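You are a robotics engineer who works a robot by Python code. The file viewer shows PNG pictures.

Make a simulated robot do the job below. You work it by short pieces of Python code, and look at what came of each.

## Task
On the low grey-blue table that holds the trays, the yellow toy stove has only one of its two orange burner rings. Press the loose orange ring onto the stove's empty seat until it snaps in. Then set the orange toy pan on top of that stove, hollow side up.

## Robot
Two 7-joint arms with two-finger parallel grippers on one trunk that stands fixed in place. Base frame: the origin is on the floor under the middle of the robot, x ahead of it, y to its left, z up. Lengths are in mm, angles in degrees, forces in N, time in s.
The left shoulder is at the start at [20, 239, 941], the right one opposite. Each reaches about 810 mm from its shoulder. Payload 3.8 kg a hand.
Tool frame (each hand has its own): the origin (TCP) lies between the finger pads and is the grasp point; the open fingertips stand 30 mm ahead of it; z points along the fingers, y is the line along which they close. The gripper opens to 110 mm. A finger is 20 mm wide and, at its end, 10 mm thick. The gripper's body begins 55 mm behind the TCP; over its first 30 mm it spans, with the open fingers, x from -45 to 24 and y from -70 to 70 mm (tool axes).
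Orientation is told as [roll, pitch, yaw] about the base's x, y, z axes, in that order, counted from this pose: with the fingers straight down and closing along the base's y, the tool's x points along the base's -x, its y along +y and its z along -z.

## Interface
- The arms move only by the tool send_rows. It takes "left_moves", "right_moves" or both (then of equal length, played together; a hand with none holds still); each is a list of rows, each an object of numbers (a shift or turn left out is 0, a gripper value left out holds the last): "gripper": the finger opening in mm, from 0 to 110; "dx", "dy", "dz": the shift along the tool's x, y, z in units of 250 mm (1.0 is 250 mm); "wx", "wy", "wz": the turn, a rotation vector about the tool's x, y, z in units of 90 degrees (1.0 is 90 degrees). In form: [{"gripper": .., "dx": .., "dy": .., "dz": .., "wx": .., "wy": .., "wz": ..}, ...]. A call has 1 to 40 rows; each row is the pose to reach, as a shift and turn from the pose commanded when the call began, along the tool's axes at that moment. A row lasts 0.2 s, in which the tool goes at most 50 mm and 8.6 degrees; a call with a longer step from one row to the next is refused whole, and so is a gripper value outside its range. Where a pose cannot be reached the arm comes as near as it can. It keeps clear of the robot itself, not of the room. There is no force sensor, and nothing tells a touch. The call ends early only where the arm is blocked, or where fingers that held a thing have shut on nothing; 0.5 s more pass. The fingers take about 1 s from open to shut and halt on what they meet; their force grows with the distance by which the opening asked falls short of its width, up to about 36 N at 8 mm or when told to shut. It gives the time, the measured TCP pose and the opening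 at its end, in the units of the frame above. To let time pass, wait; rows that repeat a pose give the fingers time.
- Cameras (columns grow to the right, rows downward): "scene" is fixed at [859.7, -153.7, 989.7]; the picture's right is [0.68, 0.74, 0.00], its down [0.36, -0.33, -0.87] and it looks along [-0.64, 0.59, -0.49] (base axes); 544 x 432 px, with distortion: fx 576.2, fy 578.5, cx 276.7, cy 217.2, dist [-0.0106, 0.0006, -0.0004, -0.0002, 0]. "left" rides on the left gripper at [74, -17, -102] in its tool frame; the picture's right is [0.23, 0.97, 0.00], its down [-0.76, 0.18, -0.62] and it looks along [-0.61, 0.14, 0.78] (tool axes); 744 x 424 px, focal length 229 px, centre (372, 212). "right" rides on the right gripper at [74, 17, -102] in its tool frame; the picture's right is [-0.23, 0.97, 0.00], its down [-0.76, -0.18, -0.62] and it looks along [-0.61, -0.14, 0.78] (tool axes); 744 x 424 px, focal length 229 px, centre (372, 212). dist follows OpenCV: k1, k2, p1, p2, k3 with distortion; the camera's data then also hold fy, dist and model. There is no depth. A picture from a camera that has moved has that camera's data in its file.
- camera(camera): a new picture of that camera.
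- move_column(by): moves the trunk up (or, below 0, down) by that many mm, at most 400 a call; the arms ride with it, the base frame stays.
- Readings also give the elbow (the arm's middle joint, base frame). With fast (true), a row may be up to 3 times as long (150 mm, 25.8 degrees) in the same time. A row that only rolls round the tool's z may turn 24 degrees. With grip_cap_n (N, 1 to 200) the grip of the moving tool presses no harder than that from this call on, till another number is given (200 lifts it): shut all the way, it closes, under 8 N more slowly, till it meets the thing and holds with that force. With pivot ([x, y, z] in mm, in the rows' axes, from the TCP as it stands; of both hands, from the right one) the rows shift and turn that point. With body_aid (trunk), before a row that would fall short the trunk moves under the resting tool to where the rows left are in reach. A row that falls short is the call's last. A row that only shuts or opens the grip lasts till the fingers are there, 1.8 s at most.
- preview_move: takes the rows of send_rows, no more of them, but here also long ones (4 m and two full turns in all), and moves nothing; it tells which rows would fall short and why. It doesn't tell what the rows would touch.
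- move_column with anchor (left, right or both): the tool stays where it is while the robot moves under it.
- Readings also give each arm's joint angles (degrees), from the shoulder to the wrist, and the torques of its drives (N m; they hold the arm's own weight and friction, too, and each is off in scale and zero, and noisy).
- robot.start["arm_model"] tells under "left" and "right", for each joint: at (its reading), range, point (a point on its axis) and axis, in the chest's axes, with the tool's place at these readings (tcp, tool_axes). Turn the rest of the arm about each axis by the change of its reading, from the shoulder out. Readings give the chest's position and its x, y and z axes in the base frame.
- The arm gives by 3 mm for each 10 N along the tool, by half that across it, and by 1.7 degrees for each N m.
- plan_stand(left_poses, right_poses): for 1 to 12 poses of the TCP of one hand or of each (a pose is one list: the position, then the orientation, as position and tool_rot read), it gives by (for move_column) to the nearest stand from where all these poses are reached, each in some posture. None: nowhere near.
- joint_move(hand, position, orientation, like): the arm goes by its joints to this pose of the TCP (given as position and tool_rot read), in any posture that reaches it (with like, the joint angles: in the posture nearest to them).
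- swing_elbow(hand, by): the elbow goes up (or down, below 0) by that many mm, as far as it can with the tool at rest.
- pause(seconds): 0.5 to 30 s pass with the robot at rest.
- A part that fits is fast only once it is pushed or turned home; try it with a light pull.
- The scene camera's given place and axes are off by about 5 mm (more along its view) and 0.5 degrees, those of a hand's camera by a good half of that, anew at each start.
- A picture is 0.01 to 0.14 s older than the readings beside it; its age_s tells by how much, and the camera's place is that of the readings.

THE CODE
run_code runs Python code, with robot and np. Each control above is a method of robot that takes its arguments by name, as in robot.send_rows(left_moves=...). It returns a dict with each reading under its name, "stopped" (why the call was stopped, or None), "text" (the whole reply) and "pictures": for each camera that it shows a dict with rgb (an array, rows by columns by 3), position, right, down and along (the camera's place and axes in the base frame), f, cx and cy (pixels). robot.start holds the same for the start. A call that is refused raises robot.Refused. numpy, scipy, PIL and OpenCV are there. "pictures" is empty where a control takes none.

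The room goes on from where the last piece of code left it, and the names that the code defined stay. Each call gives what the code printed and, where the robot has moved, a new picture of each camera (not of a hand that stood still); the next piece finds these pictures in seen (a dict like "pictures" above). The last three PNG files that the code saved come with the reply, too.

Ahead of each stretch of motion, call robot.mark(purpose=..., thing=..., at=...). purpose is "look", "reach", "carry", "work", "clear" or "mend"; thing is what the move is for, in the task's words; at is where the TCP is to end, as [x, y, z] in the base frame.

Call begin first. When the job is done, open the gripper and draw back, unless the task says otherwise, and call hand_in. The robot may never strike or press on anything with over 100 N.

Request:
begin()

```text
The code runs in /workdir/runs/start0.
time_s: 0.0
left_position: [274.9, 414.5, 715.3]
left_tool_rot: [0.0, 0.1, 0.0]
left_width: 110.1
left_joint angles: [-29.8, 76.7, 29.2, 131.2, 80.5, -96.6, 34.1]
left_joint torques: [4.99, 9.9, 5.77, 1.18, 0.03, -0.06, 0.11]
left_elbow: [13.1, 553.7, 877.7]
right_position: [487.3, 10.0, 703.3]
right_tool_rot: [0.0, 0.0, 0.0]
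right_width: 110.1
right_joint angles: [76.8, 6.8, -78.8, 74.1, -105.3, 95.4, -114.7]
right_joint torques: [17.33, -1.39, 7.49, 3.11, -0.06, -0.06, 0.05]
right_elbow: [334.4, -245.0, 872.6]
trunk travel left (down, up): [-38.0, 532.0]
chest position: [0.5, 0.0, 941.4]
chest axes: [[1.0, 0.0004, 0.0], [-0.0004, 1.0, 0.0], [0.0, 0.0, 1.0]]
at 0 s; pictures: scene, right, left
```

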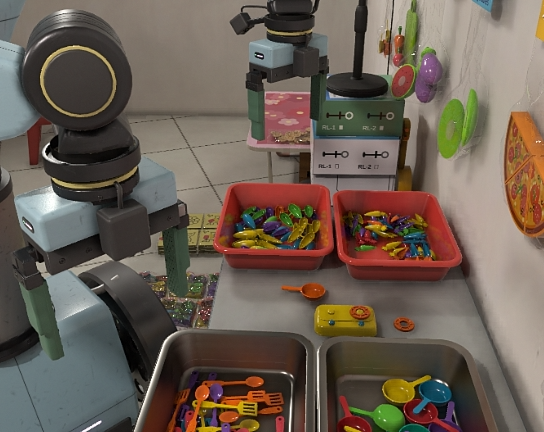

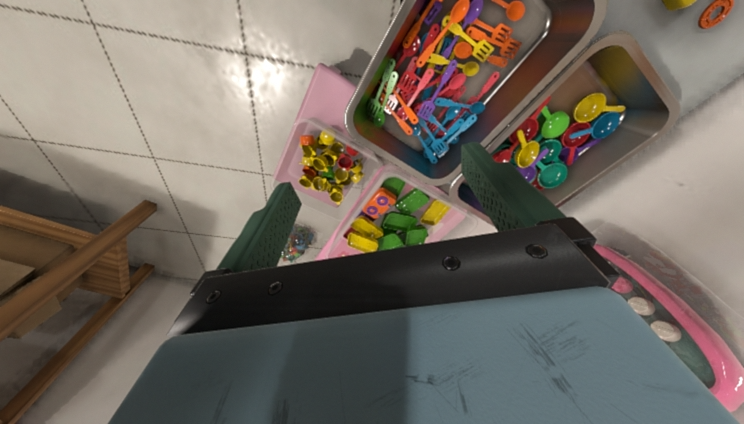

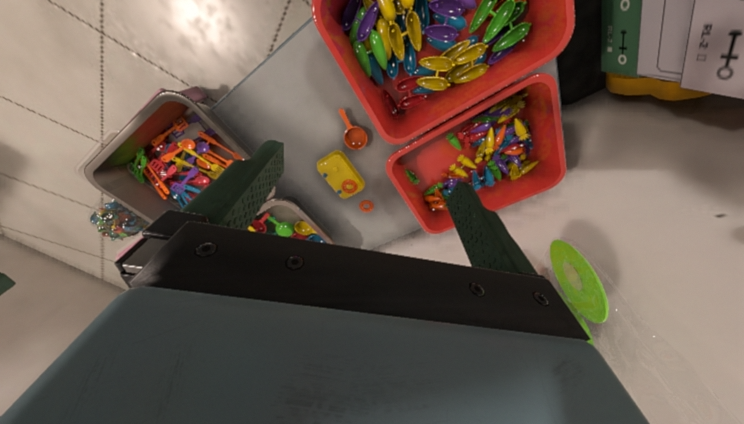

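```python
from PIL import Image
import cv2
S=robot.start
print(S.keys())
for k,p in S['pictures'].items():
    print(k,{a:b for a,b in p.items() if a!='rgb'})
print(S['arm_model'])
def crop(p,box,sc,name):
    im=Image.fromarray(p['rgb']).crop(box)
    im=im.resize((im.width*sc,im.height*sc),Image.BICUBIC); im.save(name)
crop(S['pictures']['scene'],(270,260,430,360),7,'a.png')
crop(S['pictures']['left'],(290,95,410,225),7,'b.png')
crop(S['pictures']['right'],(624,0,744,80),7,'c.png')
```

```text
dict_keys(['stopped', 'text', 'time_s', 'left_position', 'left_tool_rot', 'left_width', 'left_joint angles', 'left_joint torques', 'left_elbow', 'right_position', 'right_tool_rot', 'right_width', 'right_joint angles', 'right_joint torques', 'right_elbow', 'trunk travel left (down, up)', 'chest position', 'chest axes', 'pictures', 'arm_model'])
scene {'position': array([ 859.7, -153.7,  989.7]), 'right': array([0.6768, 0.7362, 0.    ]), 'down': array([ 0.3608, -0.3317, -0.8717]), 'along': array([-0.6417,  0.5899, -0.4901]), 'f': 576.2, 'cx': 276.7, 'cy': 217.2, 'fy': 578.5, 'dist': array([-0.0106,  0.0006, -0.0004, -0.0002,  0.    ]), 'model': 'radial', 'age_s': 0.068}
right {'position': array([413.5,  26.9, 806.4]), 'right': array([2.280e-01, 9.737e-01, 4.000e-04]), 'down': array([ 0.7612, -0.1786,  0.6235]), 'along': array([ 0.6071, -0.1418, -0.7818]), 'f': 228.8, 'cx': 372.0, 'cy': 212.0, 'age_s': 0.025}
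left {'position': array([199.3, 396.1, 818.5]), 'right': array([-0.2272,  0.9738,  0.0012]), 'down': array([0.7612, 0.1769, 0.6238]), 'along': array([ 0.6074,  0.1428, -0.7815]), 'f': 228.8, 'cx': 372.0, 'cy': 212.0, 'age_s': 0.047}
{'left': {'at': [-29.84, 76.72, 29.2, 131.22, 80.48, -96.55, 34.07], 'range': [[-66.0, 170.0], [-23.0, 147.0], [-147.0, 147.0], [2.0, 144.0], [-164.0, 164.0], [-115.0, 115.0], [-172.0, 172.0]], 'point': [[20.0, 169.8, 0.0], [20.0, 238.8, 0.0], [8.9, 332.9, -19.3], [12.5, 555.9, -64.9], [107.7, 526.7, -58.9], [274.1, 414.0, -35.7], [274.1, 413.9, -90.7]], 'axis': [[0.0, -1.0, 0.0], [0.8674, 0.0, -0.4976], [0.1143, -0.9732, 0.1993], [0.0005, -0.2006, -0.9797], [-0.8226, 0.557, -0.1144], [-0.5607, -0.828, 0.0004], [0.0, 0.0005, 1.0]], 'slides': [False, False, False, False, False, False, False], 'tcp': [274.1, 413.9, -225.7], 'tool_axes': [[-1.0, 0.0007, 0.0], [0.0007, 1.0, -0.0005], [0.0, -0.0005, -1.0]]}, 'right': {'at': [76.82, 6.78, -78.83, 74.07, -105.27, 95.38, -114.73], 'range': [[-66.0, 170.0], [-23.0, 147.0], [-147.0, 147.0], [2.0, 144.0], [-164.0, 164.0], [-115.0, 115.0], [-172.0, 172.0]], 'point': [[20.0, -169.8, 0.0], [20.0, -238.8, 0.0], [113.5, -250.2, -21.9], [336.4, -248.1, -68.2], [402.2, -173.2, -67.0], [486.5, 9.8, -48.1], [486.5, 9.8, -103.1]], 'axis': [[0.0, -1.0, 0.0], [-0.2281, 0.0, -0.9736], [0.9668, -0.1181, -0.2265], [0.2015, -0.1923, 0.9604], [0.4164, 0.9044, 0.0937], [-0.9084, 0.4182, 0.0001], [-0.0001, -0.0001, -1.0]], 'slides': [False, False, False, False, False, False, False], 'tcp': [486.5, 9.8, -238.1], 'tool_axes': [[-1.0, -0.0002, 0.0001], [-0.0002, 1.0, -0.0001], [-0.0001, -0.0001, -1.0]]}}
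at 0 s; pictures: a.png, b.png, c.png
```

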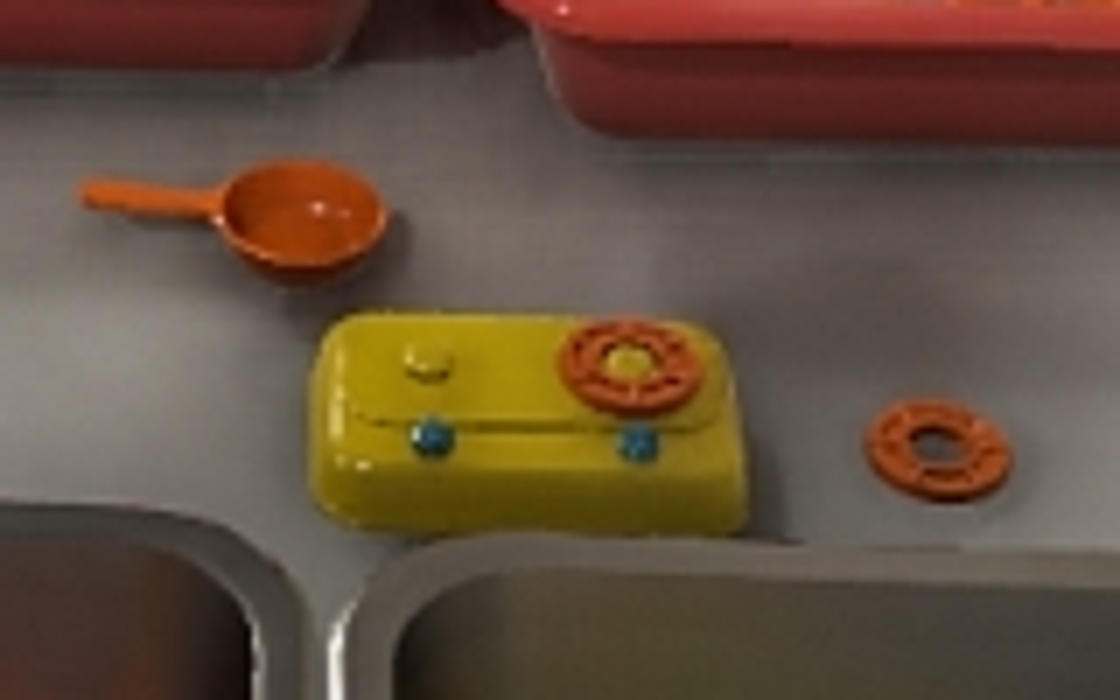

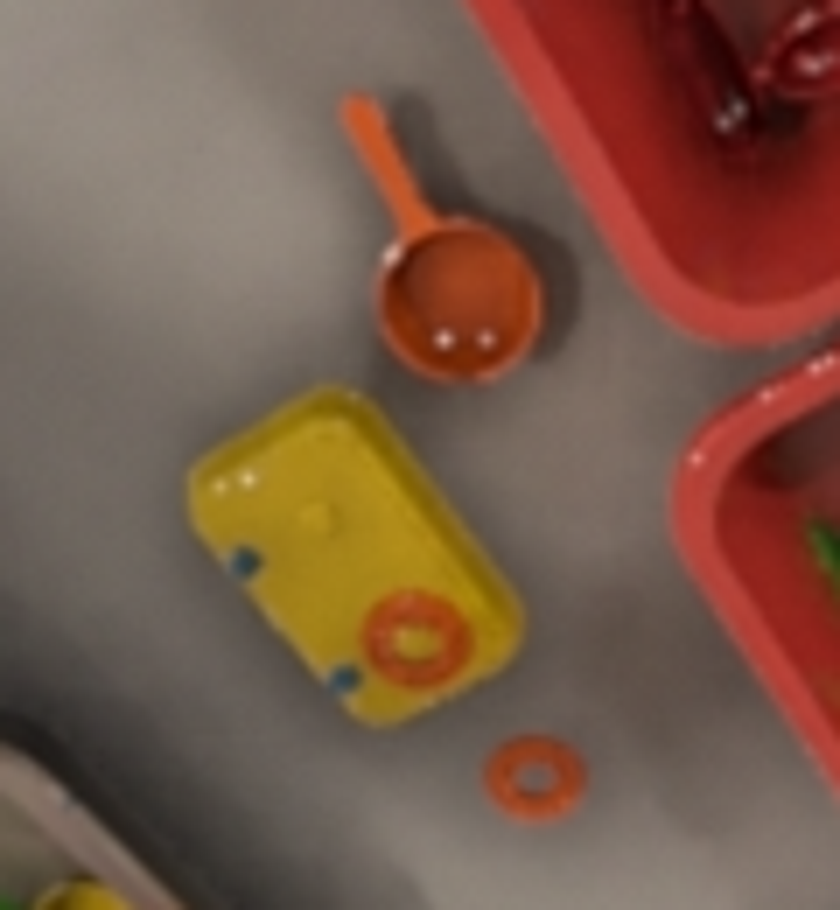

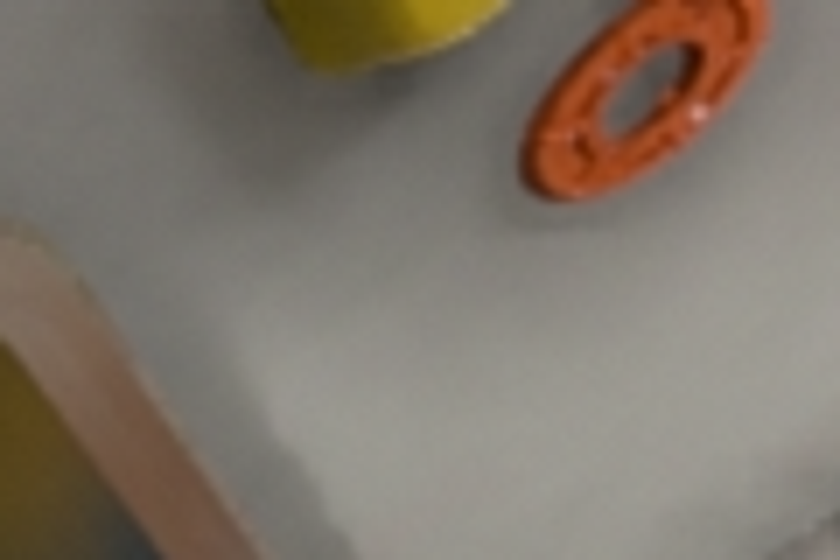

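```python
from scipy.spatial.transform import Rotation as Rot
np.set_printoptions(precision=2,suppress=True)
def ray(p,u,v):
    x=(u-p['cx'])/p['f']; y=(v-p['cy'])/p.get('fy',p['f'])
    if 'dist' in p:
        K=np.array([[p['f'],0,p['cx']],[0,p['fy'],p['cy']],[0,0,1]])
        x,y=cv2.undistortPoints(np.array([[[u,v]]],float),K,np.array(p['dist']))[0,0]
    d=np.array(p['along'])+x*np.array(p['right'])+y*np.array(p['down'])
    return np.array(p['position'],float),d/np.linalg.norm(d)
def tri(*rs):
    A=np.zeros((3,3));b=np.zeros(3)
    for o,d in rs:
        M=np.eye(3)-np.outer(d,d);A+=M;b+=M@o
    X=np.linalg.solve(A,b)
    return X,[round(float(np.linalg.norm(np.cross(X-o,d))),1) for o,d in rs]
def onz(p,u,v,z):
    o,d=ray(p,u,v);return o+d*(z-o[2])/d[2]
def proj(p,X):
    X=np.atleast_2d(X)-p['position']
    z=X@p['along'];x=X@p['right']/z;y=X@p['down']/z
    if 'dist' in p:
        k1,k2,p1,p2,k3=p['dist'];r2=x*x+y*y;q=1+k1*r2+k2*r2*r2
        x,y=x*q+2*p1*x*y+p2*(r2+2*x*x),y*q+p1*(r2+2*y*y)+2*p2*x*y
    return np.c_[p['cx']+p['f']*x,p['cy']+p.get('fy',p['f'])*y]
P0=S['pictures']
sc=lambda x,y:ray(P0['scene'],270+x/7,260+y/7)
lf=lambda x,y:ray(P0['left'],290+x/7,95+y/7)
rt=lambda x,y:ray(P0['right'],624+x/7,y/7)
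print('ring',tri(sc(939,443),lf(536,777),rt(650,88)), tri(sc(939,443),lf(536,777)),tri(lf(536,777),rt(650,88)))
print('peg',tri(sc(430,358),lf(316,518)))
print('ring2',tri(sc(630,360),lf(416,640)))
print('knob1',tri(sc(432,437),lf(244,563)))
print('knob2',tri(sc(638,442),lf(343,679)))
print('pan rim c',tri(sc(303,213),lf(460,299)))
print('handle tip',tri(sc(82,192),lf(354,98)))
crop(P0['scene'],(0,0,544,432),3,'a.png')
crop(P0['left'],(0,0,744,424),2,'b.png')
crop(P0['right'],(0,0,744,424),2,'c.png')
```

```text
ring (array([492.32, 450.71, 425.5 ]), [4.0, 2.3, 3.8]) (array([490.1 , 450.98, 424.4 ]), [2.4, 2.4]) (array([495.2 , 453.96, 422.93]), [1.7, 1.7])
peg (array([409.  , 375.01, 440.18]), [1.6, 1.6])
ring2 (array([439.25, 406.38, 440.89]), [2.2, 2.2])
knob1 (array([426.73, 357.4 , 439.38]), [2.2, 2.2])
knob2 (array([457.26, 388.28, 439.65]), [2.5, 2.5])
pan rim c (array([346.17, 401.01, 431.38]), [1.8, 1.8])
handle tip (array([305.94, 368.94, 431.31]), [1.9, 1.9])
at 0 s; pictures: a.png, b.png, c.png
```

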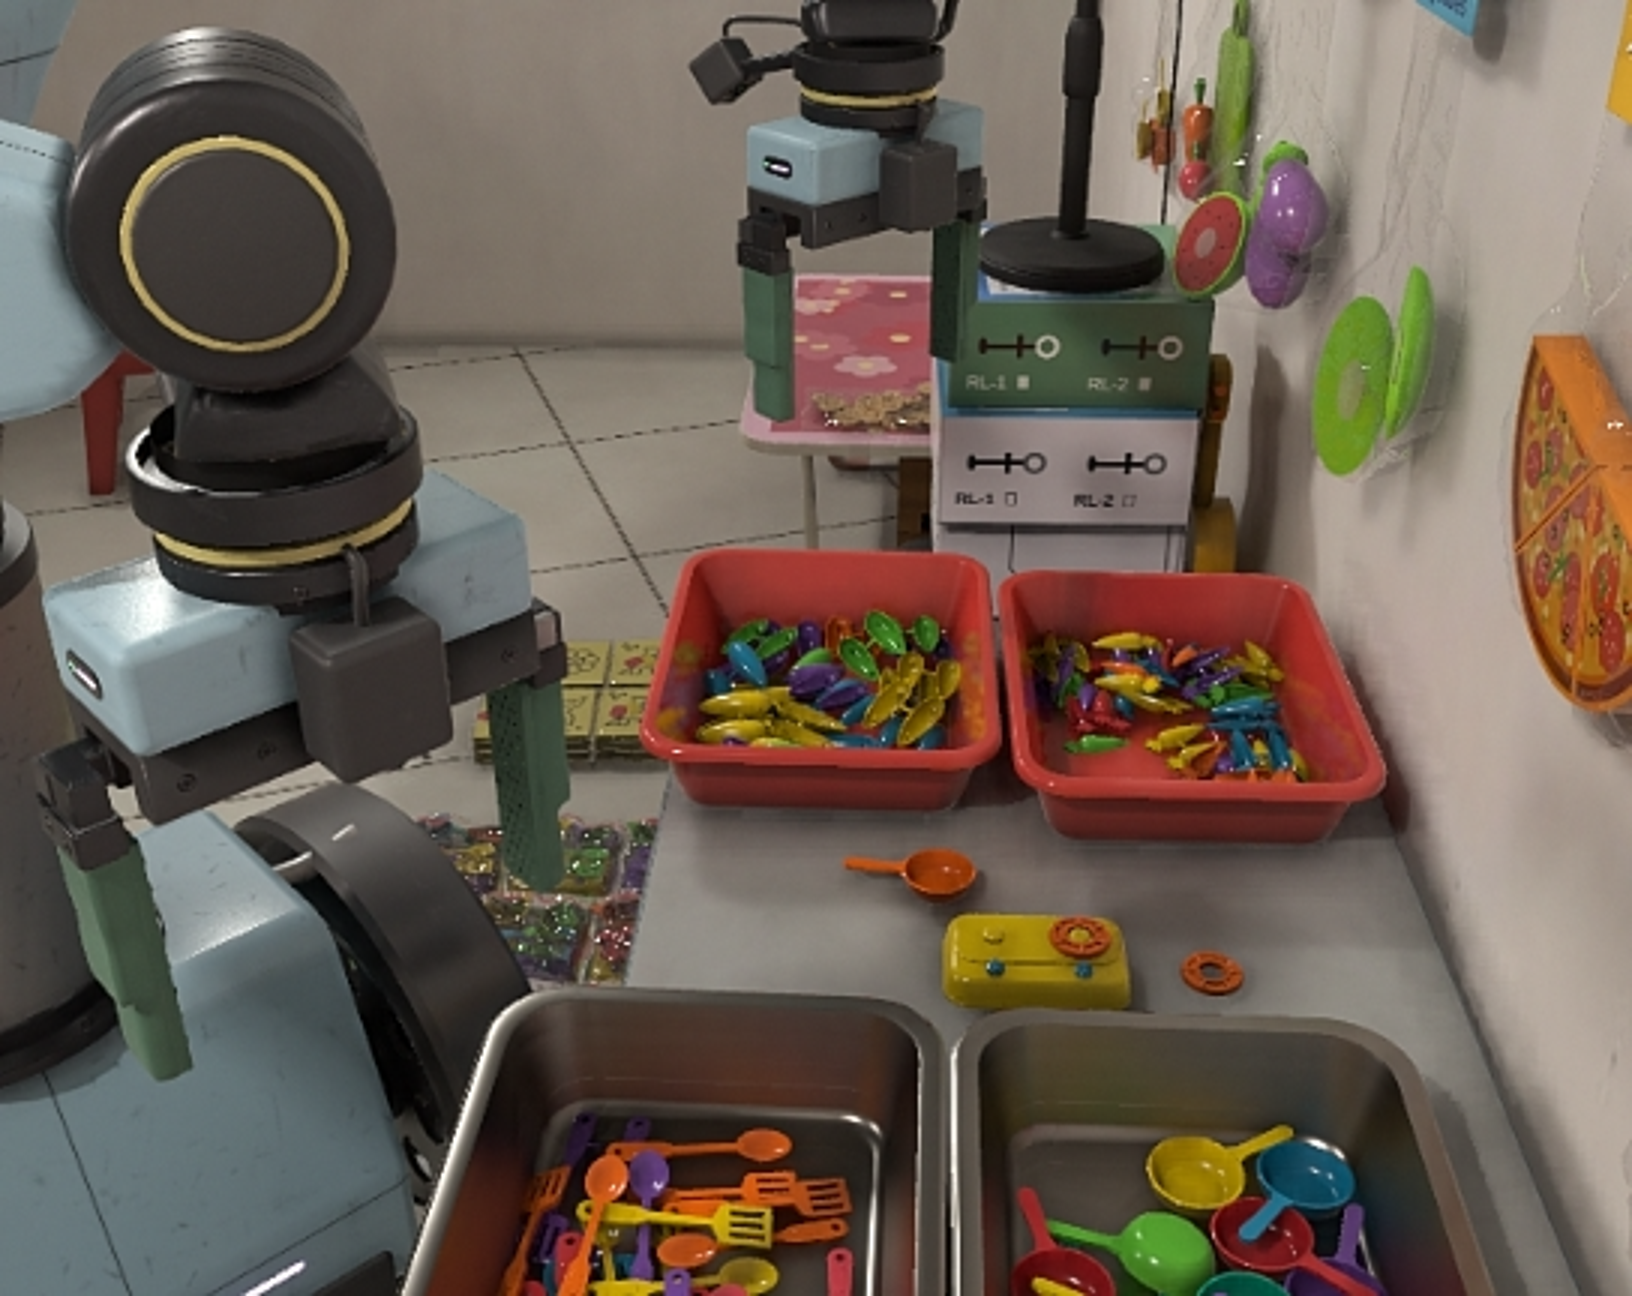

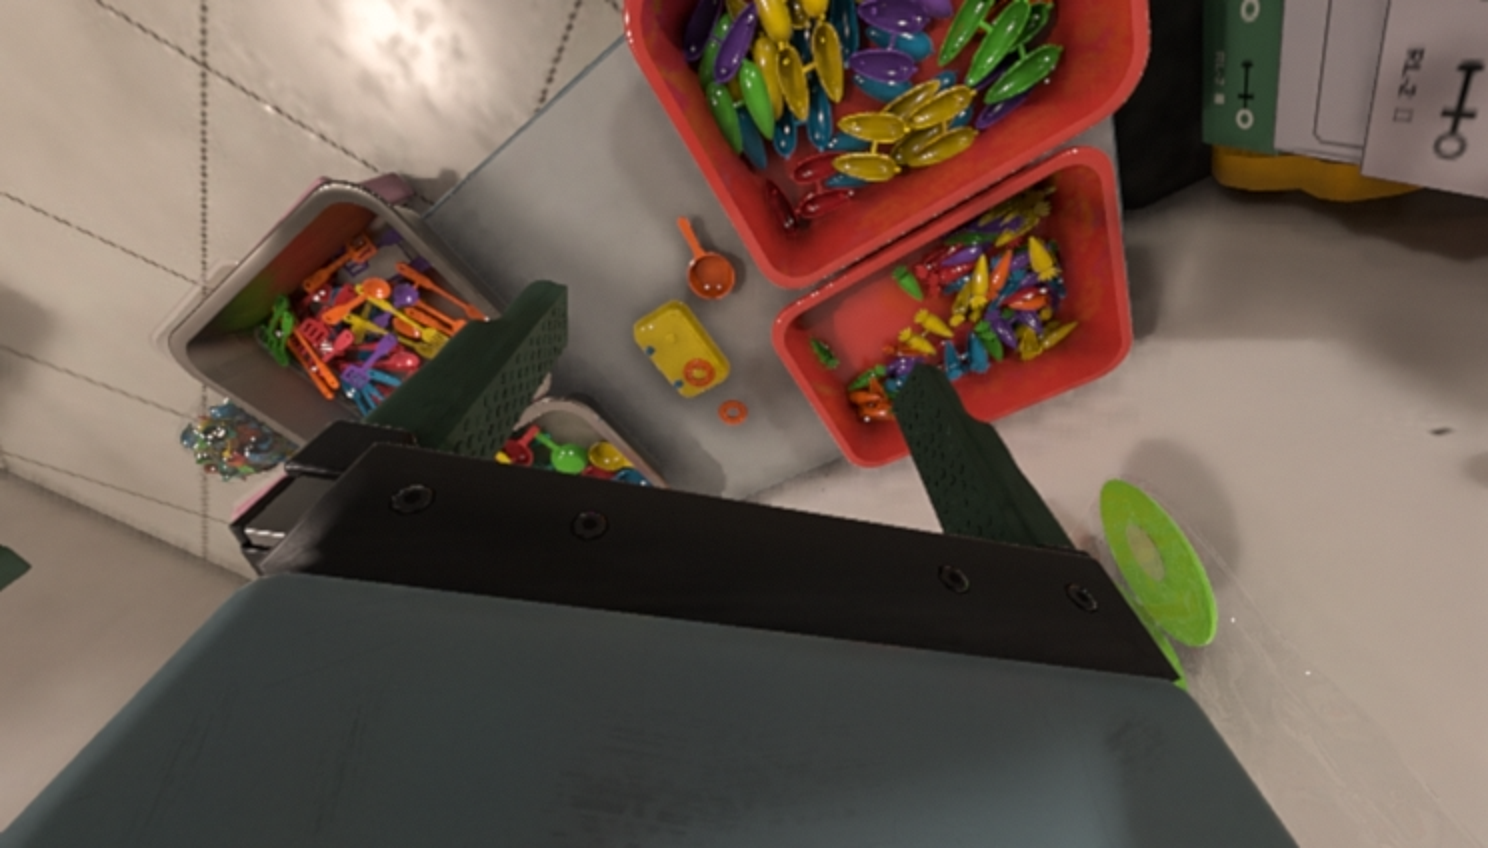

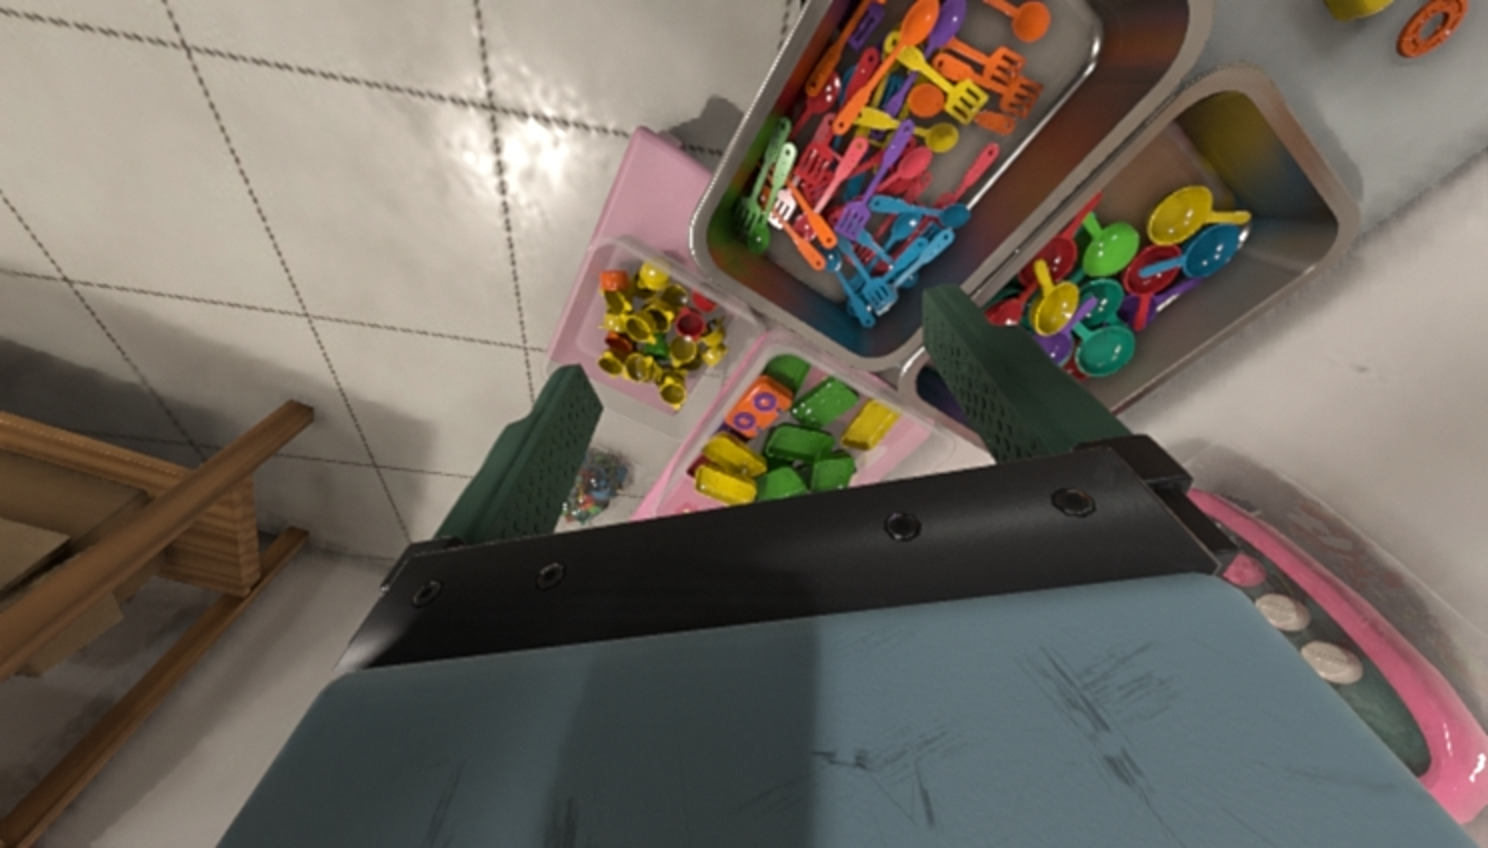

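```python
s3=lambda x,y:ray(P0['scene'],x/3,y/3)
l2=lambda x,y:ray(P0['left'],x/2,y/2)
r2=lambda x,y:ray(P0['right'],x/2,y/2)
print('table far edge',onz(P0['scene'],1400/3,830/3,420),onz(P0['scene'],1570/3,1200/3,420),onz(P0['left'],750/2,497/2,420),onz(P0['right'],1480/2,150/2,420))
print('table near edge',onz(P0['scene'],665/3,790/3,420),onz(P0['scene'],627/3,980/3,420),onz(P0['left'],430/2,212/2,420),onz(P0['left'],620/2,40/2,420))
print('kiwi',tri(s3(1352,388),l2(1145,550)))
print('red tray R near-right corner',tri(s3(1375,790),l2(860,462)))
print('red tray R near-left corner',tri(s3(1022,782),l2(778,322)))
print('red tray L near-right corner',tri(s3(990,757),l2(785,282)))
print('steel tray R far-right',tri(s3(1395,1035),r2(1358,218)))
print('steel tray R far-left',tri(s3(968,1025),r2(1245,66)))
for yaw in (0,-20,20,45,-45):
    print(yaw,robot.plan_stand(left_poses=[[492,451,450,0,0,yaw],[492,451,520,0,0,yaw],[409,375,465,0,0,yaw],[346,401,450,0,0,yaw]])['text'])
```

```text
table far edge [485.33 631.11 420.  ] [683.91 441.52 420.  ] [623.44 503.49 420.  ] [586.88 539.39 420.  ]
table near edge [169.94 348.28 420.  ] [291.94 229.37 420.  ] [352.05 170.18 420.  ] [208.52 313.81 420.  ]
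kiwi (array([376.68, 695.42, 640.87]), [2.8, 2.8])
red tray R near-right corner (array([489.55, 586.76, 471.04]), [1.9, 1.9])
red tray R near-left corner (array([355.28, 458.36, 469.33]), [5.3, 5.3])
red tray L near-right corner (array([325.05, 458.76, 468.54]), [0.3, 0.3])
steel tray R far-right (array([597.77, 429.4 , 463.5 ]), [0.3, 0.3])
steel tray R far-left (array([478.06, 284.3 , 487.32]), [7.7, 7.7])
0 by: None
-20 by: None
20 by: None
45 by: None
-45 by: None
at 0 s; pictures: scene
```

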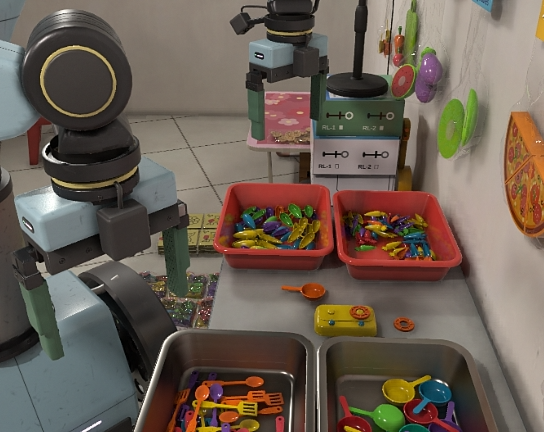

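```python
R0=np.diag([-1.,1,-1])
def Rof(rpy): return Rot.from_euler('xyz',rpy,degrees=True).as_matrix()@R0
def rpyof(R): return Rot.from_matrix(R@R0).as_euler('xyz',degrees=True)
cmdP=np.array(S['left_position'],float);cmdR=Rof(S['left_tool_rot'])
def row(P,R,P0_,R0_,g=None):
    d=R0_.T@(np.array(P)-P0_)/250; w=Rot.from_matrix(R0_.T@R).as_rotvec(degrees=True)/90
    r=dict(dx=d[0],dy=d[1],dz=d[2],wx=w[0],wy=w[1],wz=w[2])
    r={k:float(v) for k,v in r.items()}
    if g is not None:r['gripper']=float(g)
    return r
for p in ([492,451,450],[492,451,520],[409,375,465],[346,401,450]):
    print(p,robot.plan_stand(left_poses=[p+[0,0,0]])['text'])
    print(robot.preview_move(left_moves=[row(p,Rof([0,0,0]),cmdP,cmdR)])['text'])
```

```text
[492, 451, 450] by: None
every row is in reach
[492, 451, 520] by: 0.0
every row is in reach
[409, 375, 465] by: 0.0
every row is in reach
[346, 401, 450] by: 0.0
every row is in reach
at 0 s; pictures: scene
```

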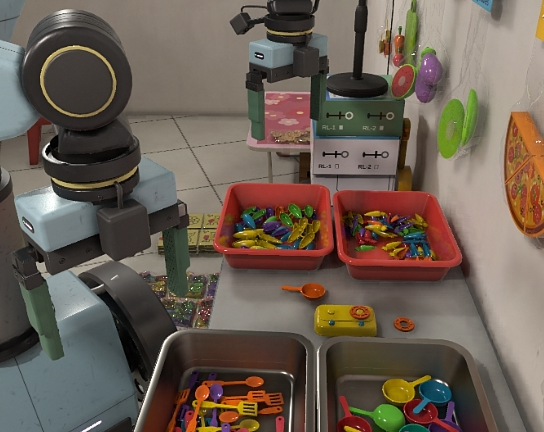

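```python
from scipy.spatial.transform import Slerp
from scipy.interpolate import CubicSpline
LOG=[]
def mkrows(pts,R=None,g=None,g0=None,step=35,n=None,hold=0,gspan=(0,1)):
    R=cmdR if R is None else R
    pts=np.array([cmdP]+[np.array(p,float) for p in pts])
    # bezier through control points
    tt=np.linspace(0,1,400)
    from math import comb
    k=len(pts)-1
    C=sum(comb(k,i)*((1-tt)**(k-i)*tt**i)[:,None]*pts[i] for i in range(k+1))
    L=np.r_[0,np.cumsum(np.linalg.norm(np.diff(C,axis=0),axis=1))]
    ang=np.degrees(Rot.from_matrix(cmdR.T@R).magnitude())
    if n is None:n=int(max(2,np.ceil(1.5*L[-1]/step),np.ceil(1.5*ang/8)))
    sl=Slerp([0,1],Rot.from_matrix([cmdR,R]))
    rows=[]
    for i in range(1,n+1):
        t=i/n;s=3*t*t-2*t**3
        P=np.array([np.interp(s*L[-1],L,C[:,j]) for j in range(3)]) if L[-1]>1e-6 else pts[-1]
        gg=None
        if g is not None:
            gg=g if g0 is None else g0+(g-g0)*np.clip((t-gspan[0])/(gspan[1]-gspan[0]),0,1)
        rows.append(row(P,sl(min(s,1)).as_matrix(),cmdP,cmdR,gg))
    rows+= [rows[-1]]*hold
    return rows,pts[-1],R
def show(r):
    print('stopped',r['stopped'],'t',r['time_s'],'pos',r['left_position'],'rot',r['left_tool_rot'],'w',r['left_width'])
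    print(' q',r['left_joint angles'],'tau',r['left_joint torques'],'chest',r['chest position'],'cmd',cmdP)
def go(pts,R=None,kw={},**a):
    global cmdP,cmdR
    rows,P,R=mkrows(pts,R,**a)
    r=robot.send_rows(left_moves=rows,**kw)
    cmdP,cmdR=P.copy(),R.copy()
    LOG.append(r);show(r)
    if r['stopped']:print(r['text'])
    return r
robot.mark(purpose='reach',thing='loose orange ring',at=[488,450,530])
r=go([[440,442,690],[488,450,530]],Rof([0,0,0]),g=56,g0=110,step=45)
```

```text
stopped None t 2.2 pos [459.8, 443.1, 596.8] rot [0.1, -0.3, 0.0] w 70.9
 q [-66.5, 142.1, 8.4, 81.6, 139.4, -35.0, 2.6] tau [15.35, 2.82, 2.52, -2.89, -0.04, 0.07, 0.11] chest [0.1, -0.0, 942.0] cmd [488. 450. 530.]
at 2 s; pictures: scene, left
```

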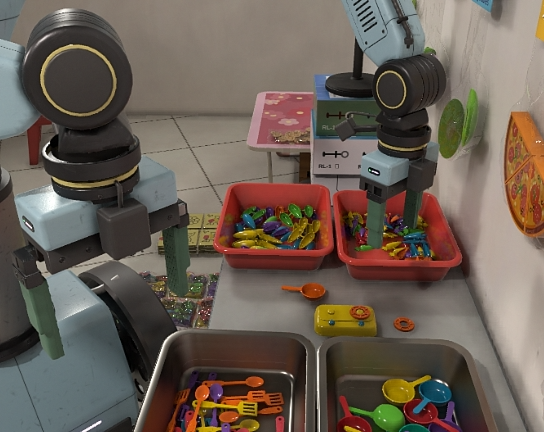

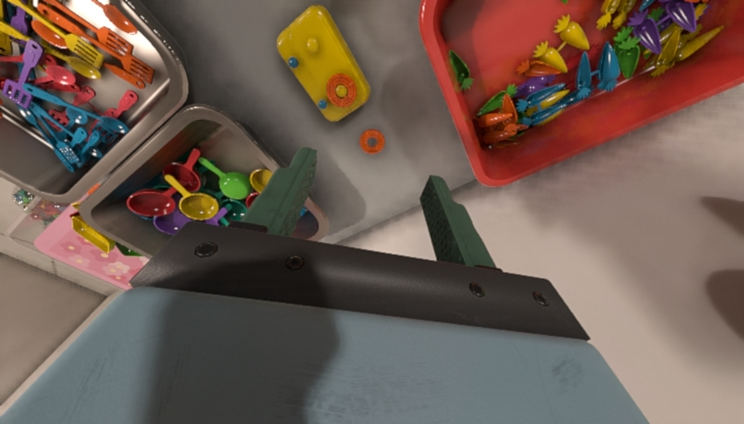

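```python
print(r['text'])
P1=dict(seen)
AM=S['arm_model']['left']
def fk(q,chest=np.array([0,0,941.5])):
    T=np.eye(4);el=None
    for i in range(7):
        a=np.array(AM['axis'][i]);a/=np.linalg.norm(a);p=np.array(AM['point'][i])
        Ri=Rot.from_rotvec(a*np.radians(q[i]-AM['at'][i])).as_matrix()
        M=np.eye(4);M[:3,:3]=Ri;M[:3,3]=p-Ri@p
        T=T@M
        if i==3:el=T[:3,:3]@p+T[:3,3]+chest
    return T[:3,:3]@np.array(AM['tcp'])+T[:3,3]+chest,T[:3,:3]@np.array(AM['tool_axes']).T,el
print(fk(r['left_joint angles']))
from scipy.optimize import least_squares
rng=np.array(AM['range'])
def ik(P,R,q0,elz=None,chest=np.array([0,0,941.5])):
    def f(q):
        p,Rr,el=fk(q,chest)
        e=list(p-P)+list(Rot.from_matrix(R.T@Rr).as_rotvec()*300)+list((q-q0)*1e-3)
        if elz is not None:e.append((el[2]-elz)*0.05)
        return e
    s=least_squares(f,np.clip(q0,rng[:,0]+.1,rng[:,1]-.1),bounds=(rng[:,0],rng[:,1]))
    return s.x,np.linalg.norm(s.fun[:6]),fk(s.x,chest)[2]
for P in ([460,443,597],[492,451,450],[409,375,465],[330,390,450]):
    q=np.array(r['left_joint angles'])
    print(P)
    for ez in (1000,950,900,860,820,780):
        q,e,el=ik(np.array(P),Rof([0,0,0]),q,ez);print('  ',q.round(0),round(e,1),el.round(0))
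```

```text
time_s: 2.2
left_position: [459.8, 443.1, 596.8]
left_tool_rot: [0.1, -0.3, 0.0]
left_width: 70.9
left_joint angles: [-66.5, 142.1, 8.4, 81.6, 139.4, -35.0, 2.6]
left_joint torques: [15.35, 2.82, 2.52, -2.89, -0.04, 0.07, 0.11]
left_elbow: [267.8, 432.4, 1016.2]
left hand out of reach, approached as far as the arm can: row 8 (row 8: joint 1 at its end (1 is at the shoulder); short by 18.0 mm and 0.0 degrees)
right_position: [487.3, 9.9, 703.3]
right_tool_rot: [0.0, 0.0, 0.0]
right_width: 110.1
right_joint angles: [76.8, 6.7, -78.9, 74.0, -105.3, 95.3, -114.8]
right_joint torques: [16.7, -1.51, 7.4, 3.03, -0.11, -0.12, 0.03]
right_elbow: [338.1, -248.7, 874.5]
left joints allow a turn about the tool's z of: [170.0, -170.0]
trunk travel left (down, up): [-38.0, 532.0]
chest position: [0.1, -0.0, 942.0]
chest axes: [[1.0, -0.0001, -0.0001], [0.0001, 1.0, 0.0001], [0.0001, -0.0001, 1.0]]
(array([459.39, 444.62, 597.32]), array([[-1.  , -0.  ,  0.01],
       [-0.  ,  1.  , -0.  ],
       [-0.01, -0.  , -1.  ]]), array([ 267.4 ,  433.45, 1017.17]))
[460, 443, 597]
   [-66. 147.   2.  82. 151. -32.  -5.] 0.8 [ 280.  413. 1025.]
   [-66. 147.   3.  82. 150. -33.  -4.] 0.8 [ 279.  415. 1024.]
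   [-66. 146.   4.  82. 148. -33.  -3.] 1.0 [ 277.  418. 1024.]
   [-66. 145.   4.  82. 147. -33.  -2.] 1.2 [ 276.  420. 1023.]
   [-66. 145.   5.  82. 146. -33.  -2.] 1.4 [ 275.  421. 1023.]
   [-66. 145.   5.  82. 145. -34.  -1.] 1.5 [ 274.  423. 1022.]
[492, 451, 450]
   [-66. 144.  -0.  91. 140. -17.   4.] 136.8 [ 271.  428. 1021.]
   [-66. 144.  -0.  91. 140. -17.   4.] 136.8 [ 271.  428. 1021.]
   [-66. 144.  -0.  91. 140. -17.   4.] 136.8 [ 270.  428. 1021.]
   [-66. 144.   0.  91. 140. -17.   4.] 136.8 [ 270.  428. 1021.]
   [-66. 144.   0.  91. 140. -17.   4.] 136.8 [ 270.  428. 1021.]
   [-66. 144.   0.  91. 140. -17.   4.] 136.8 [ 270.  428. 1021.]
[409, 375, 465]
   [-66. 147.   1. 104. 112. -13.  36.] 92.8 [ 279.  414. 1025.]
   [-66. 147.   1. 104. 112. -13.  36.] 92.8 [ 279.  414. 1025.]
   [-66. 147.   1. 104. 112. -13.  36.] 92.8 [ 279.  414. 1025.]
   [-66. 147.   1. 104. 112. -13.  36.] 92.8 [ 279.  414. 1025.]
   [-66. 147.   1. 104. 112. -13.  36.] 92.8 [ 279.  414. 1025.]
   [-66. 147.   1. 104. 112. -13.  36.] 92.8 [ 279.  414. 1025.]
[330, 390, 450]
   [-66. 135.  -0. 111.  74. -15.  63.] 85.4 [ 239.  468. 1007.]
   [-66. 135.   0. 111.  74. -15.  63.] 85.4 [ 239.  468. 1007.]
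   [-66. 135.   0. 111.  74. -15.  63.] 85.4 [ 239.  469. 1006.]
   [-66. 135.   0. 111.  74. -15.  63.] 85.4 [ 239.  469. 1006.]
   [-66. 134.   0. 111.  74. -15.  63.] 85.4 [ 238.  469. 1006.]
   [-66. 134.   0. 111.  74. -15.  63.] 85.4 [ 238.  469. 1006.]
at 2 s; pictures: none, as the robot has not moved
```

```python
cmdP=np.array(r['left_position'],float);cmdR=Rof([0,0,0])
rs=np.random.default_rng(0)
for P in ([460,443,597],[488,450,530],[492,451,450],[409,375,465],[330,390,450]):
    print(P);sol=[]
    for i in range(30):
        q,e,el=ik(np.array(P),Rof([0,0,0]),rs.uniform(rng[:,0],rng[:,1]))
        if e<0.5:sol.append((el[2],q,el))
    for _,q,el in sorted(sol,key=lambda s:s[0]):print('  ',q.round(0),el.round(0))
print(robot.preview_move(left_moves=[row([488,450,530],Rof([0,0,0]),cmdP,cmdR),row([492,451,450],Rof([0,0,0]),cmdP,cmdR)])['text'])
```

```text
[460, 443, 597]
   [  30.   17.   17.   81.    6. -115.  -20.] [196. 341. 690.]
   [  28.   23.   10.   81. -164.  113.  166.] [186. 368. 695.]
   [  28.   23.    9.   81.   17. -113.  -13.] [185. 370. 696.]
   [  28.   28.    4.   81. -156.  111.  172.] [178. 391. 703.]
   [  27.   32.   -1.   81.   31. -109.   -4.] [172. 409. 712.]
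   [ 32.  47. -23.  81.  52. -98.   9.] [163. 467. 761.]
   [  32.   48.  -25.   81. -127.   98. -170.] [163. 470. 765.]
   [ 35.  51. -31.  81.  57. -95.  12.] [163. 479. 778.]
   [ 62. -14.  77.  81. 118.  91. 116.] [305. 188. 796.]
   [ 47.  59. -55.  81.  70. -84.  17.] [170. 502. 827.]
   [  55.   61.  -67.   81. -105.   80. -162.] [174. 508. 848.]
   [  86.   61. -113.   81.  -88.   64. -160.] [199. 508. 918.]
   [ 91. -10. 120.  81. -96. -60. -70.] [342. 209. 931.]
   [106.   4. 147.  81.  52.  40. 121.] [ 335.  280. 1004.]
   [106.   4. 147.  81.  52.  40. 121.] [ 335.  280. 1004.]
   [106.   4. 147.  81.  52.  40. 121.] [ 335.  280. 1004.]
   [106.   4. 147.  81.  52.  40. 121.] [ 335.  280. 1004.]
   [ 106.    4.  147.   81. -128.  -40.  -59.] [ 335.  280. 1004.]
   [ 106.    4.  147.   81. -128.  -40.  -59.] [ 335.  280. 1004.]
[488, 450, 530]
   [ 33.  17.  15.  63.   6. -99. -21.] [210. 341. 700.]
   [ 38.   6.  34.  63. 164.  98. 146.] [235. 291. 705.]
   [  32.   29.   -6.   63. -152.   96.  172.] [194. 394. 717.]
   [ 34.  37. -21.  63.  42. -91.  -1.] [191. 425. 739.]
   [ 38.  42. -33.  63.  52. -86.   3.] [192. 444. 759.]
   [ 61.  -8.  83.  63. 117.  80. 124.] [304. 224. 787.]
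   [  45.   48.  -53.   63. -116.   79. -172.] [198. 464. 791.]
   [ 69.  -8.  98.  63. 104.  71. 121.] [321. 224. 823.]
   [ 60.  52. -82.  63.  81. -68.  11.] [214. 476. 836.]
   [ 74.  -7. 107.  63. -84. -66. -60.] [329. 229. 844.]
   [ 78.  -5. 115.  63.  89.  62. 119.] [334. 237. 862.]
   [  70.   52. -101.   63.   91.  -61.   12.] [226. 475. 862.]
   [  77.   51. -113.   63.  -82.   57. -168.] [236. 472. 880.]
   [ 84.  -1. 128.  63.  76.  53. 121.] [340. 256. 892.]
   [  83.   49. -125.   63.  106.  -52.   10.] [247. 465. 896.]
   [  85.   48. -129.   63.  109.  -51.   10.] [251. 463. 901.]
   [  88.   46. -137.   63.  -64.   47. -172.] [259. 455. 912.]
   [ 92.   7. 147.  63.  53.  43. 127.] [339. 294. 927.]
   [ 92.   7. 147.  63.  53.  43. 127.] [339. 294. 927.]
   [  92.    7.  147.   63. -127.  -43.  -53.] [339. 294. 927.]
[492, 451, 450]
   [ 35.  21.   4.  43.  15. -81. -18.] [218. 355. 714.]
   [ 39.  10.  35.  43. -15. -81. -31.] [239. 309. 714.]
   [ 36.  24.  -6.  43.  24. -80. -14.] [215. 369. 719.]
   [ 36.  26. -11.  43.  28. -79. -12.] [214. 377. 722.]
   [ 36.  27. -13.  43.  30. -79. -12.] [214. 379. 723.]
   [  37.   30.  -21.   43. -143.   77.  171.] [214. 390. 730.]
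   [ 37.  30. -22.  43.  37. -77.  -9.] [214. 390. 731.]
   [ 47.   3.  62.  43. 139.  76. 139.] [266. 280. 735.]
   [ 57.   0.  88.  43. -65. -67. -48.] [290. 270. 766.]
   [ 61.   0.  99.  43. 105.  64. 131.] [299. 271. 780.]
   [ 66.   2. 113.  43.  92.  58. 130.] [308. 277. 800.]
   [  71.    5.  128.   43. -104.  -52.  -49.] [315. 289. 819.]
   [ 72.   6. 134.  43.  70.  49. 132.] [317. 295. 826.]
   [ 76.  10. 147.  43.  54.  44. 135.] [319. 312. 840.]
   [  76.   33. -147.   43.  -39.   41.  172.] [284. 402. 849.]
   [  76.   33. -147.   43.  -39.   41.  172.] [284. 402. 849.]
   [  76.   33. -147.   43.  -39.   41.  172.] [284. 402. 849.]
   [  76.   33. -147.   43.  -39.   41.  172.] [284. 402. 849.]
[409, 375, 465]
   [ 12.  26.  -6.  84.  27. -94.   3.] [110. 376. 663.]
   [ 28. -15.  50.  84. -30. -92. -45.] [186. 176. 671.]
   [ 14.  34. -17.  84.  36. -89.  10.] [113. 411. 684.]
   [ 17.  39. -26.  84.  43. -85.  15.] [120. 434. 703.]
   [  22.   46.  -38.   84. -130.   79. -159.] [131. 457. 730.]
   [ 24.  47. -42.  84.  52. -77.  22.] [135. 462. 738.]
   [  28.   50.  -50.   84. -124.   74. -155.] [143. 471. 753.]
   [ 35.  53. -61.  84.  61. -70.  28.] [155. 480. 773.]
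   [ 65. -23. 107.  84. 113.  63. 110.] [295. 141. 801.]
   [ 46.  55. -79.  84.  67. -63.  32.] [174. 487. 802.]
   [ 47.  55. -80.  84.  68. -62.  32.] [175. 487. 804.]
   [  71.   53. -116.   84. -100.   48. -143.] [217. 482. 858.]
   [ 79. -15. 130.  84.  99.  47. 104.] [327. 175. 862.]
   [  77.   51. -127.   84.  -95.   43. -142.] [233. 474. 876.]
   [  82.   48. -135.   84.   89.  -38.   38.] [245. 465. 888.]
   [ 87.  -7. 145.  84. -94. -34. -76.] [340. 217. 900.]
   [ 88.  -6. 147.  84. -96. -33. -76.] [341. 223. 903.]
   [ 88.  -6. 147.  84.  84.  33. 104.] [341. 223. 903.]
   [  88.   43. -147.   84.  -83.   32. -143.] [265. 448. 907.]
[330, 390, 450]
   [  1.   5.  22.  96.   5. -99. -21.] [ 53. 279. 622.]
   [ 11. -11.  42.  96. 164.  97. 138.] [104. 195. 632.]
   [  -3.   17.   10.   96. -162.   97.  172.] [ 35. 339. 634.]
   [ 20. -19.  55.  96. -27. -92. -54.] [143. 157. 654.]
   [ 28. -23.  66.  96. -34. -88. -61.] [173. 138. 675.]
   [ 28. -23.  66.  96. -34. -88. -61.] [173. 138. 675.]
   [ 28. -23.  66.  96. -34. -88. -61.] [173. 138. 675.]
   [  -1.   42.  -15.   96. -140.   84. -165.] [ 42. 449. 696.]
   [ -1.  42. -15.  96.  40. -83.  16.] [ 43. 450. 697.]
   [   5.   53.  -31.   96. -131.   75. -156.] [ 64. 486. 737.]
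   [  7.  54. -34.  96.  50. -73.  26.] [ 68. 490. 743.]
   [ 75. -17. 130.  96. -65. -50. -94.] [320. 169. 841.]
   [  72.   61. -126.   96. -111.   41. -132.] [183. 510. 871.]
   [  76.   60. -131.   96. -110.   39. -131.] [191. 506. 878.]
   [  77.   59. -133.   96.   71.  -38.   49.] [195. 504. 881.]
   [ 85.  -5. 147.  96. 108.  34.  77.] [340. 227. 891.]
   [ 85.  -5. 147.  96. 108.  34.  77.] [340. 227. 891.]
   [ 85.  -5. 147.  96. 108.  34.  77.] [340. 227. 891.]
   [  85.   54. -147.   96.   74.  -31.   53.] [221. 489. 900.]
   [  85.   54. -147.   96. -106.   31. -126.] [221. 489. 900.]
   [  85.   54. -147.   96. -106.   31. -126.] [221. 489. 900.]
left hand would fall short: row 1, 2 (row 1: joint 1, 2 at its end (1 is at the shoulder); short by 71.0 mm and 0.0 degrees; another posture of the arm reaches the last pose; with body_aid the robot looks for a place from which the rows are in reach)
at 2 s; pictures: scene
```

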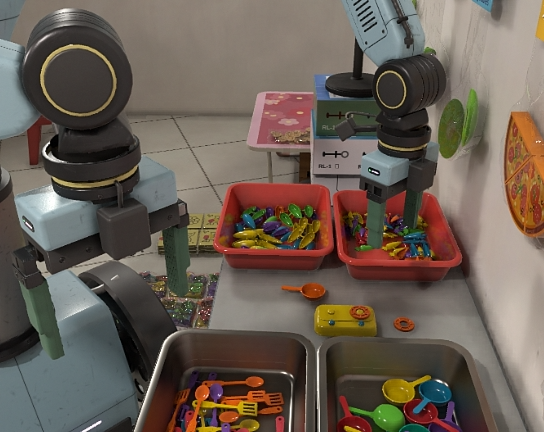

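```python
qc=np.array(r['left_joint angles'])
body=np.array([[x,y,z] for x in(-10,10) for y in(-48,48) for z in(30,)]+[[x,y,z] for x in(-30,30) for y in(-70,70) for z in(-55,-110)]+[[-50,0,-55],[-50,0,-110],[100,-30,-90],[100,0,-140]]+[[x,y,-190] for x in(-50,50) for y in(-50,50)])
def sim(q1,verbose=False):
    p0=fk(qc)[0];p1=fk(q1)[0];out=[]
    for t in np.linspace(0,1,21):
        p,R,el=fk(qc+(q1-qc)*t);B=p+body@R.T
        u=p1-p0;s=np.clip((p-p0)@u/max(u@u,1e-6),0,1)
        out.append([np.linalg.norm(p-p0-s*u),(1125-(B[:,0]+B[:,1]).max())/1.414,B[:,2].min(),np.linalg.norm(B-[377,695,641],axis=1).min(),p[2],np.degrees(np.arccos(-R[2,2]))])
        if verbose:print(p.round(0),el.round(0),np.round(out[-1]))
    o=np.array(out);return dict(dev=o[:,0].max().round(),wall=o[:,1].min().round(),zmin=o[:,2].min().round(),kiwi=o[:,3].min().round(),tilt=o[:,5].max().round())
for P in ([460,443,597],[488,450,530],[430,390,560],[400,330,600]):
    print(P)
    q=np.array([45,50,-53,70,65,-80,10.])
    for ez in (690,720,760,800,850,890):
        q,e,el=ik(np.array(P),Rof([0,0,0]),q,ez);print('  ',q.round(0),el.round(0),{k:float(v) for k,v in sim(q).items()})
```

```text
[460, 443, 597]
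code8:9: RuntimeWarning: invalid value encountered in arccos
  out.append([np.linalg.norm(p-p0-s*u),(1125-(B[:,0]+B[:,1]).max())/1.414,B[:,2].min(),np.linalg.norm(B-[377,695,641],axis=1).min(),p[2],np.degrees(np.arccos(-R[2,2]))])
   [  30.   18.   16.   81.    7. -115.  -20.] [195. 344. 690.] {'dev': 263.0, 'wall': 17.0, 'zmin': 538.0, 'kiwi': 19.0, 'tilt': nan}
   [  28.   35.   -5.   81.   35. -108.   -1.] [169. 422. 720.] {'dev': 250.0, 'wall': 31.0, 'zmin': 541.0, 'kiwi': 21.0, 'tilt': nan}
   [ 31.  47. -23.  81.  52. -99.   9.] [163. 466. 760.] {'dev': 251.0, 'wall': 33.0, 'zmin': 541.0, 'kiwi': 27.0, 'tilt': nan}
   [ 39.  55. -41.  81.  63. -90.  14.] [165. 491. 800.] {'dev': 261.0, 'wall': 32.0, 'zmin': 540.0, 'kiwi': 29.0, 'tilt': nan}
   [ 56.  61. -68.  81.  76. -79.  18.] [175. 508. 850.] {'dev': 286.0, 'wall': 29.0, 'zmin': 532.0, 'kiwi': 35.0, 'tilt': nan}
   [ 74.  62. -94.  81.  85. -70.  20.] [188. 511. 890.] {'dev': 308.0, 'wall': 27.0, 'zmin': 514.0, 'kiwi': 41.0, 'tilt': nan}
[488, 450, 530]
   [  34.   14.   20.   63.    0. -100.  -24.] [216. 328. 699.] {'dev': 319.0, 'wall': -17.0, 'zmin': 480.0, 'kiwi': 8.0, 'tilt': nan}
   [ 32.  31.  -8.  63.  30. -95.  -7.] [193. 399. 720.] {'dev': 299.0, 'wall': 2.0, 'zmin': 481.0, 'kiwi': 17.0, 'tilt': nan}
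   [ 38.  43. -34.  63.  52. -86.   3.] [192. 445. 760.] {'dev': 302.0, 'wall': 9.0, 'zmin': 478.0, 'kiwi': 24.0, 'tilt': nan}
   [ 48.  49. -58.  63.  68. -77.   9.] [200. 467. 800.] {'dev': 315.0, 'wall': 12.0, 'zmin': 471.0, 'kiwi': 31.0, 'tilt': nan}
   [ 66.  52. -92.  63.  86. -64.  12.] [220. 476. 850.] {'dev': 339.0, 'wall': 14.0, 'zmin': 451.0, 'kiwi': 31.0, 'tilt': nan}
   [  81.   50. -121.   63.  103.  -54.   11.] [243. 468. 890.] {'dev': 355.0, 'wall': 18.0, 'zmin': 421.0, 'kiwi': 28.0, 'tilt': nan}
[430, 390, 560]
   [  19.   32.   -6.   91.   34. -106.    6.] [137. 406. 690.] {'dev': 234.0, 'wall': 50.0, 'zmin': 503.0, 'kiwi': 50.0, 'tilt': nan}
   [  21.   41.  -18.   91.   45. -100.   14.] [137. 444. 720.] {'dev': 235.0, 'wall': 50.0, 'zmin': 505.0, 'kiwi': 49.0, 'tilt': nan}
   [ 28.  50. -34.  91.  56. -91.  22.] [144. 477. 760.] {'dev': 241.0, 'wall': 48.0, 'zmin': 507.0, 'kiwi': 44.0, 'tilt': nan}
   [ 38.  57. -52.  91.  64. -83.  26.] [155. 497. 800.] {'dev': 255.0, 'wall': 45.0, 'zmin': 507.0, 'kiwi': 38.0, 'tilt': nan}
   [ 58.  62. -80.  91.  74. -72.  31.] [174. 508. 850.] {'dev': 281.0, 'wall': 40.0, 'zmin': 498.0, 'kiwi': 33.0, 'tilt': nan}
   [  76.   61. -105.   91.   82.  -63.   33.] [193. 507. 890.] {'dev': 302.0, 'wall': 36.0, 'zmin': 482.0, 'kiwi': 31.0, 'tilt': nan}
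[400, 330, 600]
   [  18.   33.  -12.  106.   39. -114.   20.] [130. 411. 690.] {'dev': 219.0, 'wall': 65.0, 'zmin': 521.0, 'kiwi': 73.0, 'tilt': nan}
   [  21.   42.  -21.  106.   48. -107.   28.] [133. 446. 720.] {'dev': 218.0, 'wall': 64.0, 'zmin': 526.0, 'kiwi': 76.0, 'tilt': nan}
   [ 27.  51. -34. 106.  57. -99.  35.] [142. 478. 760.] {'dev': 220.0, 'wall': 63.0, 'zmin': 531.0, 'kiwi': 81.0, 'tilt': nan}
   [ 38.  57. -50. 106.  64. -91.  39.] [153. 498. 800.] {'dev': 229.0, 'wall': 62.0, 'zmin': 532.0, 'kiwi': 69.0, 'tilt': nan}
   [ 56.  62. -74. 106.  71. -80.  44.] [170. 511. 850.] {'dev': 249.0, 'wall': 56.0, 'zmin': 528.0, 'kiwi': 55.0, 'tilt': nan}
   [ 74.  63. -97. 106.  76. -72.  46.] [185. 512. 890.] {'dev': 268.0, 'wall': 51.0, 'zmin': 517.0, 'kiwi': 46.0, 'tilt': nan}
at 2 s; pictures: none, as the robot has not moved
```

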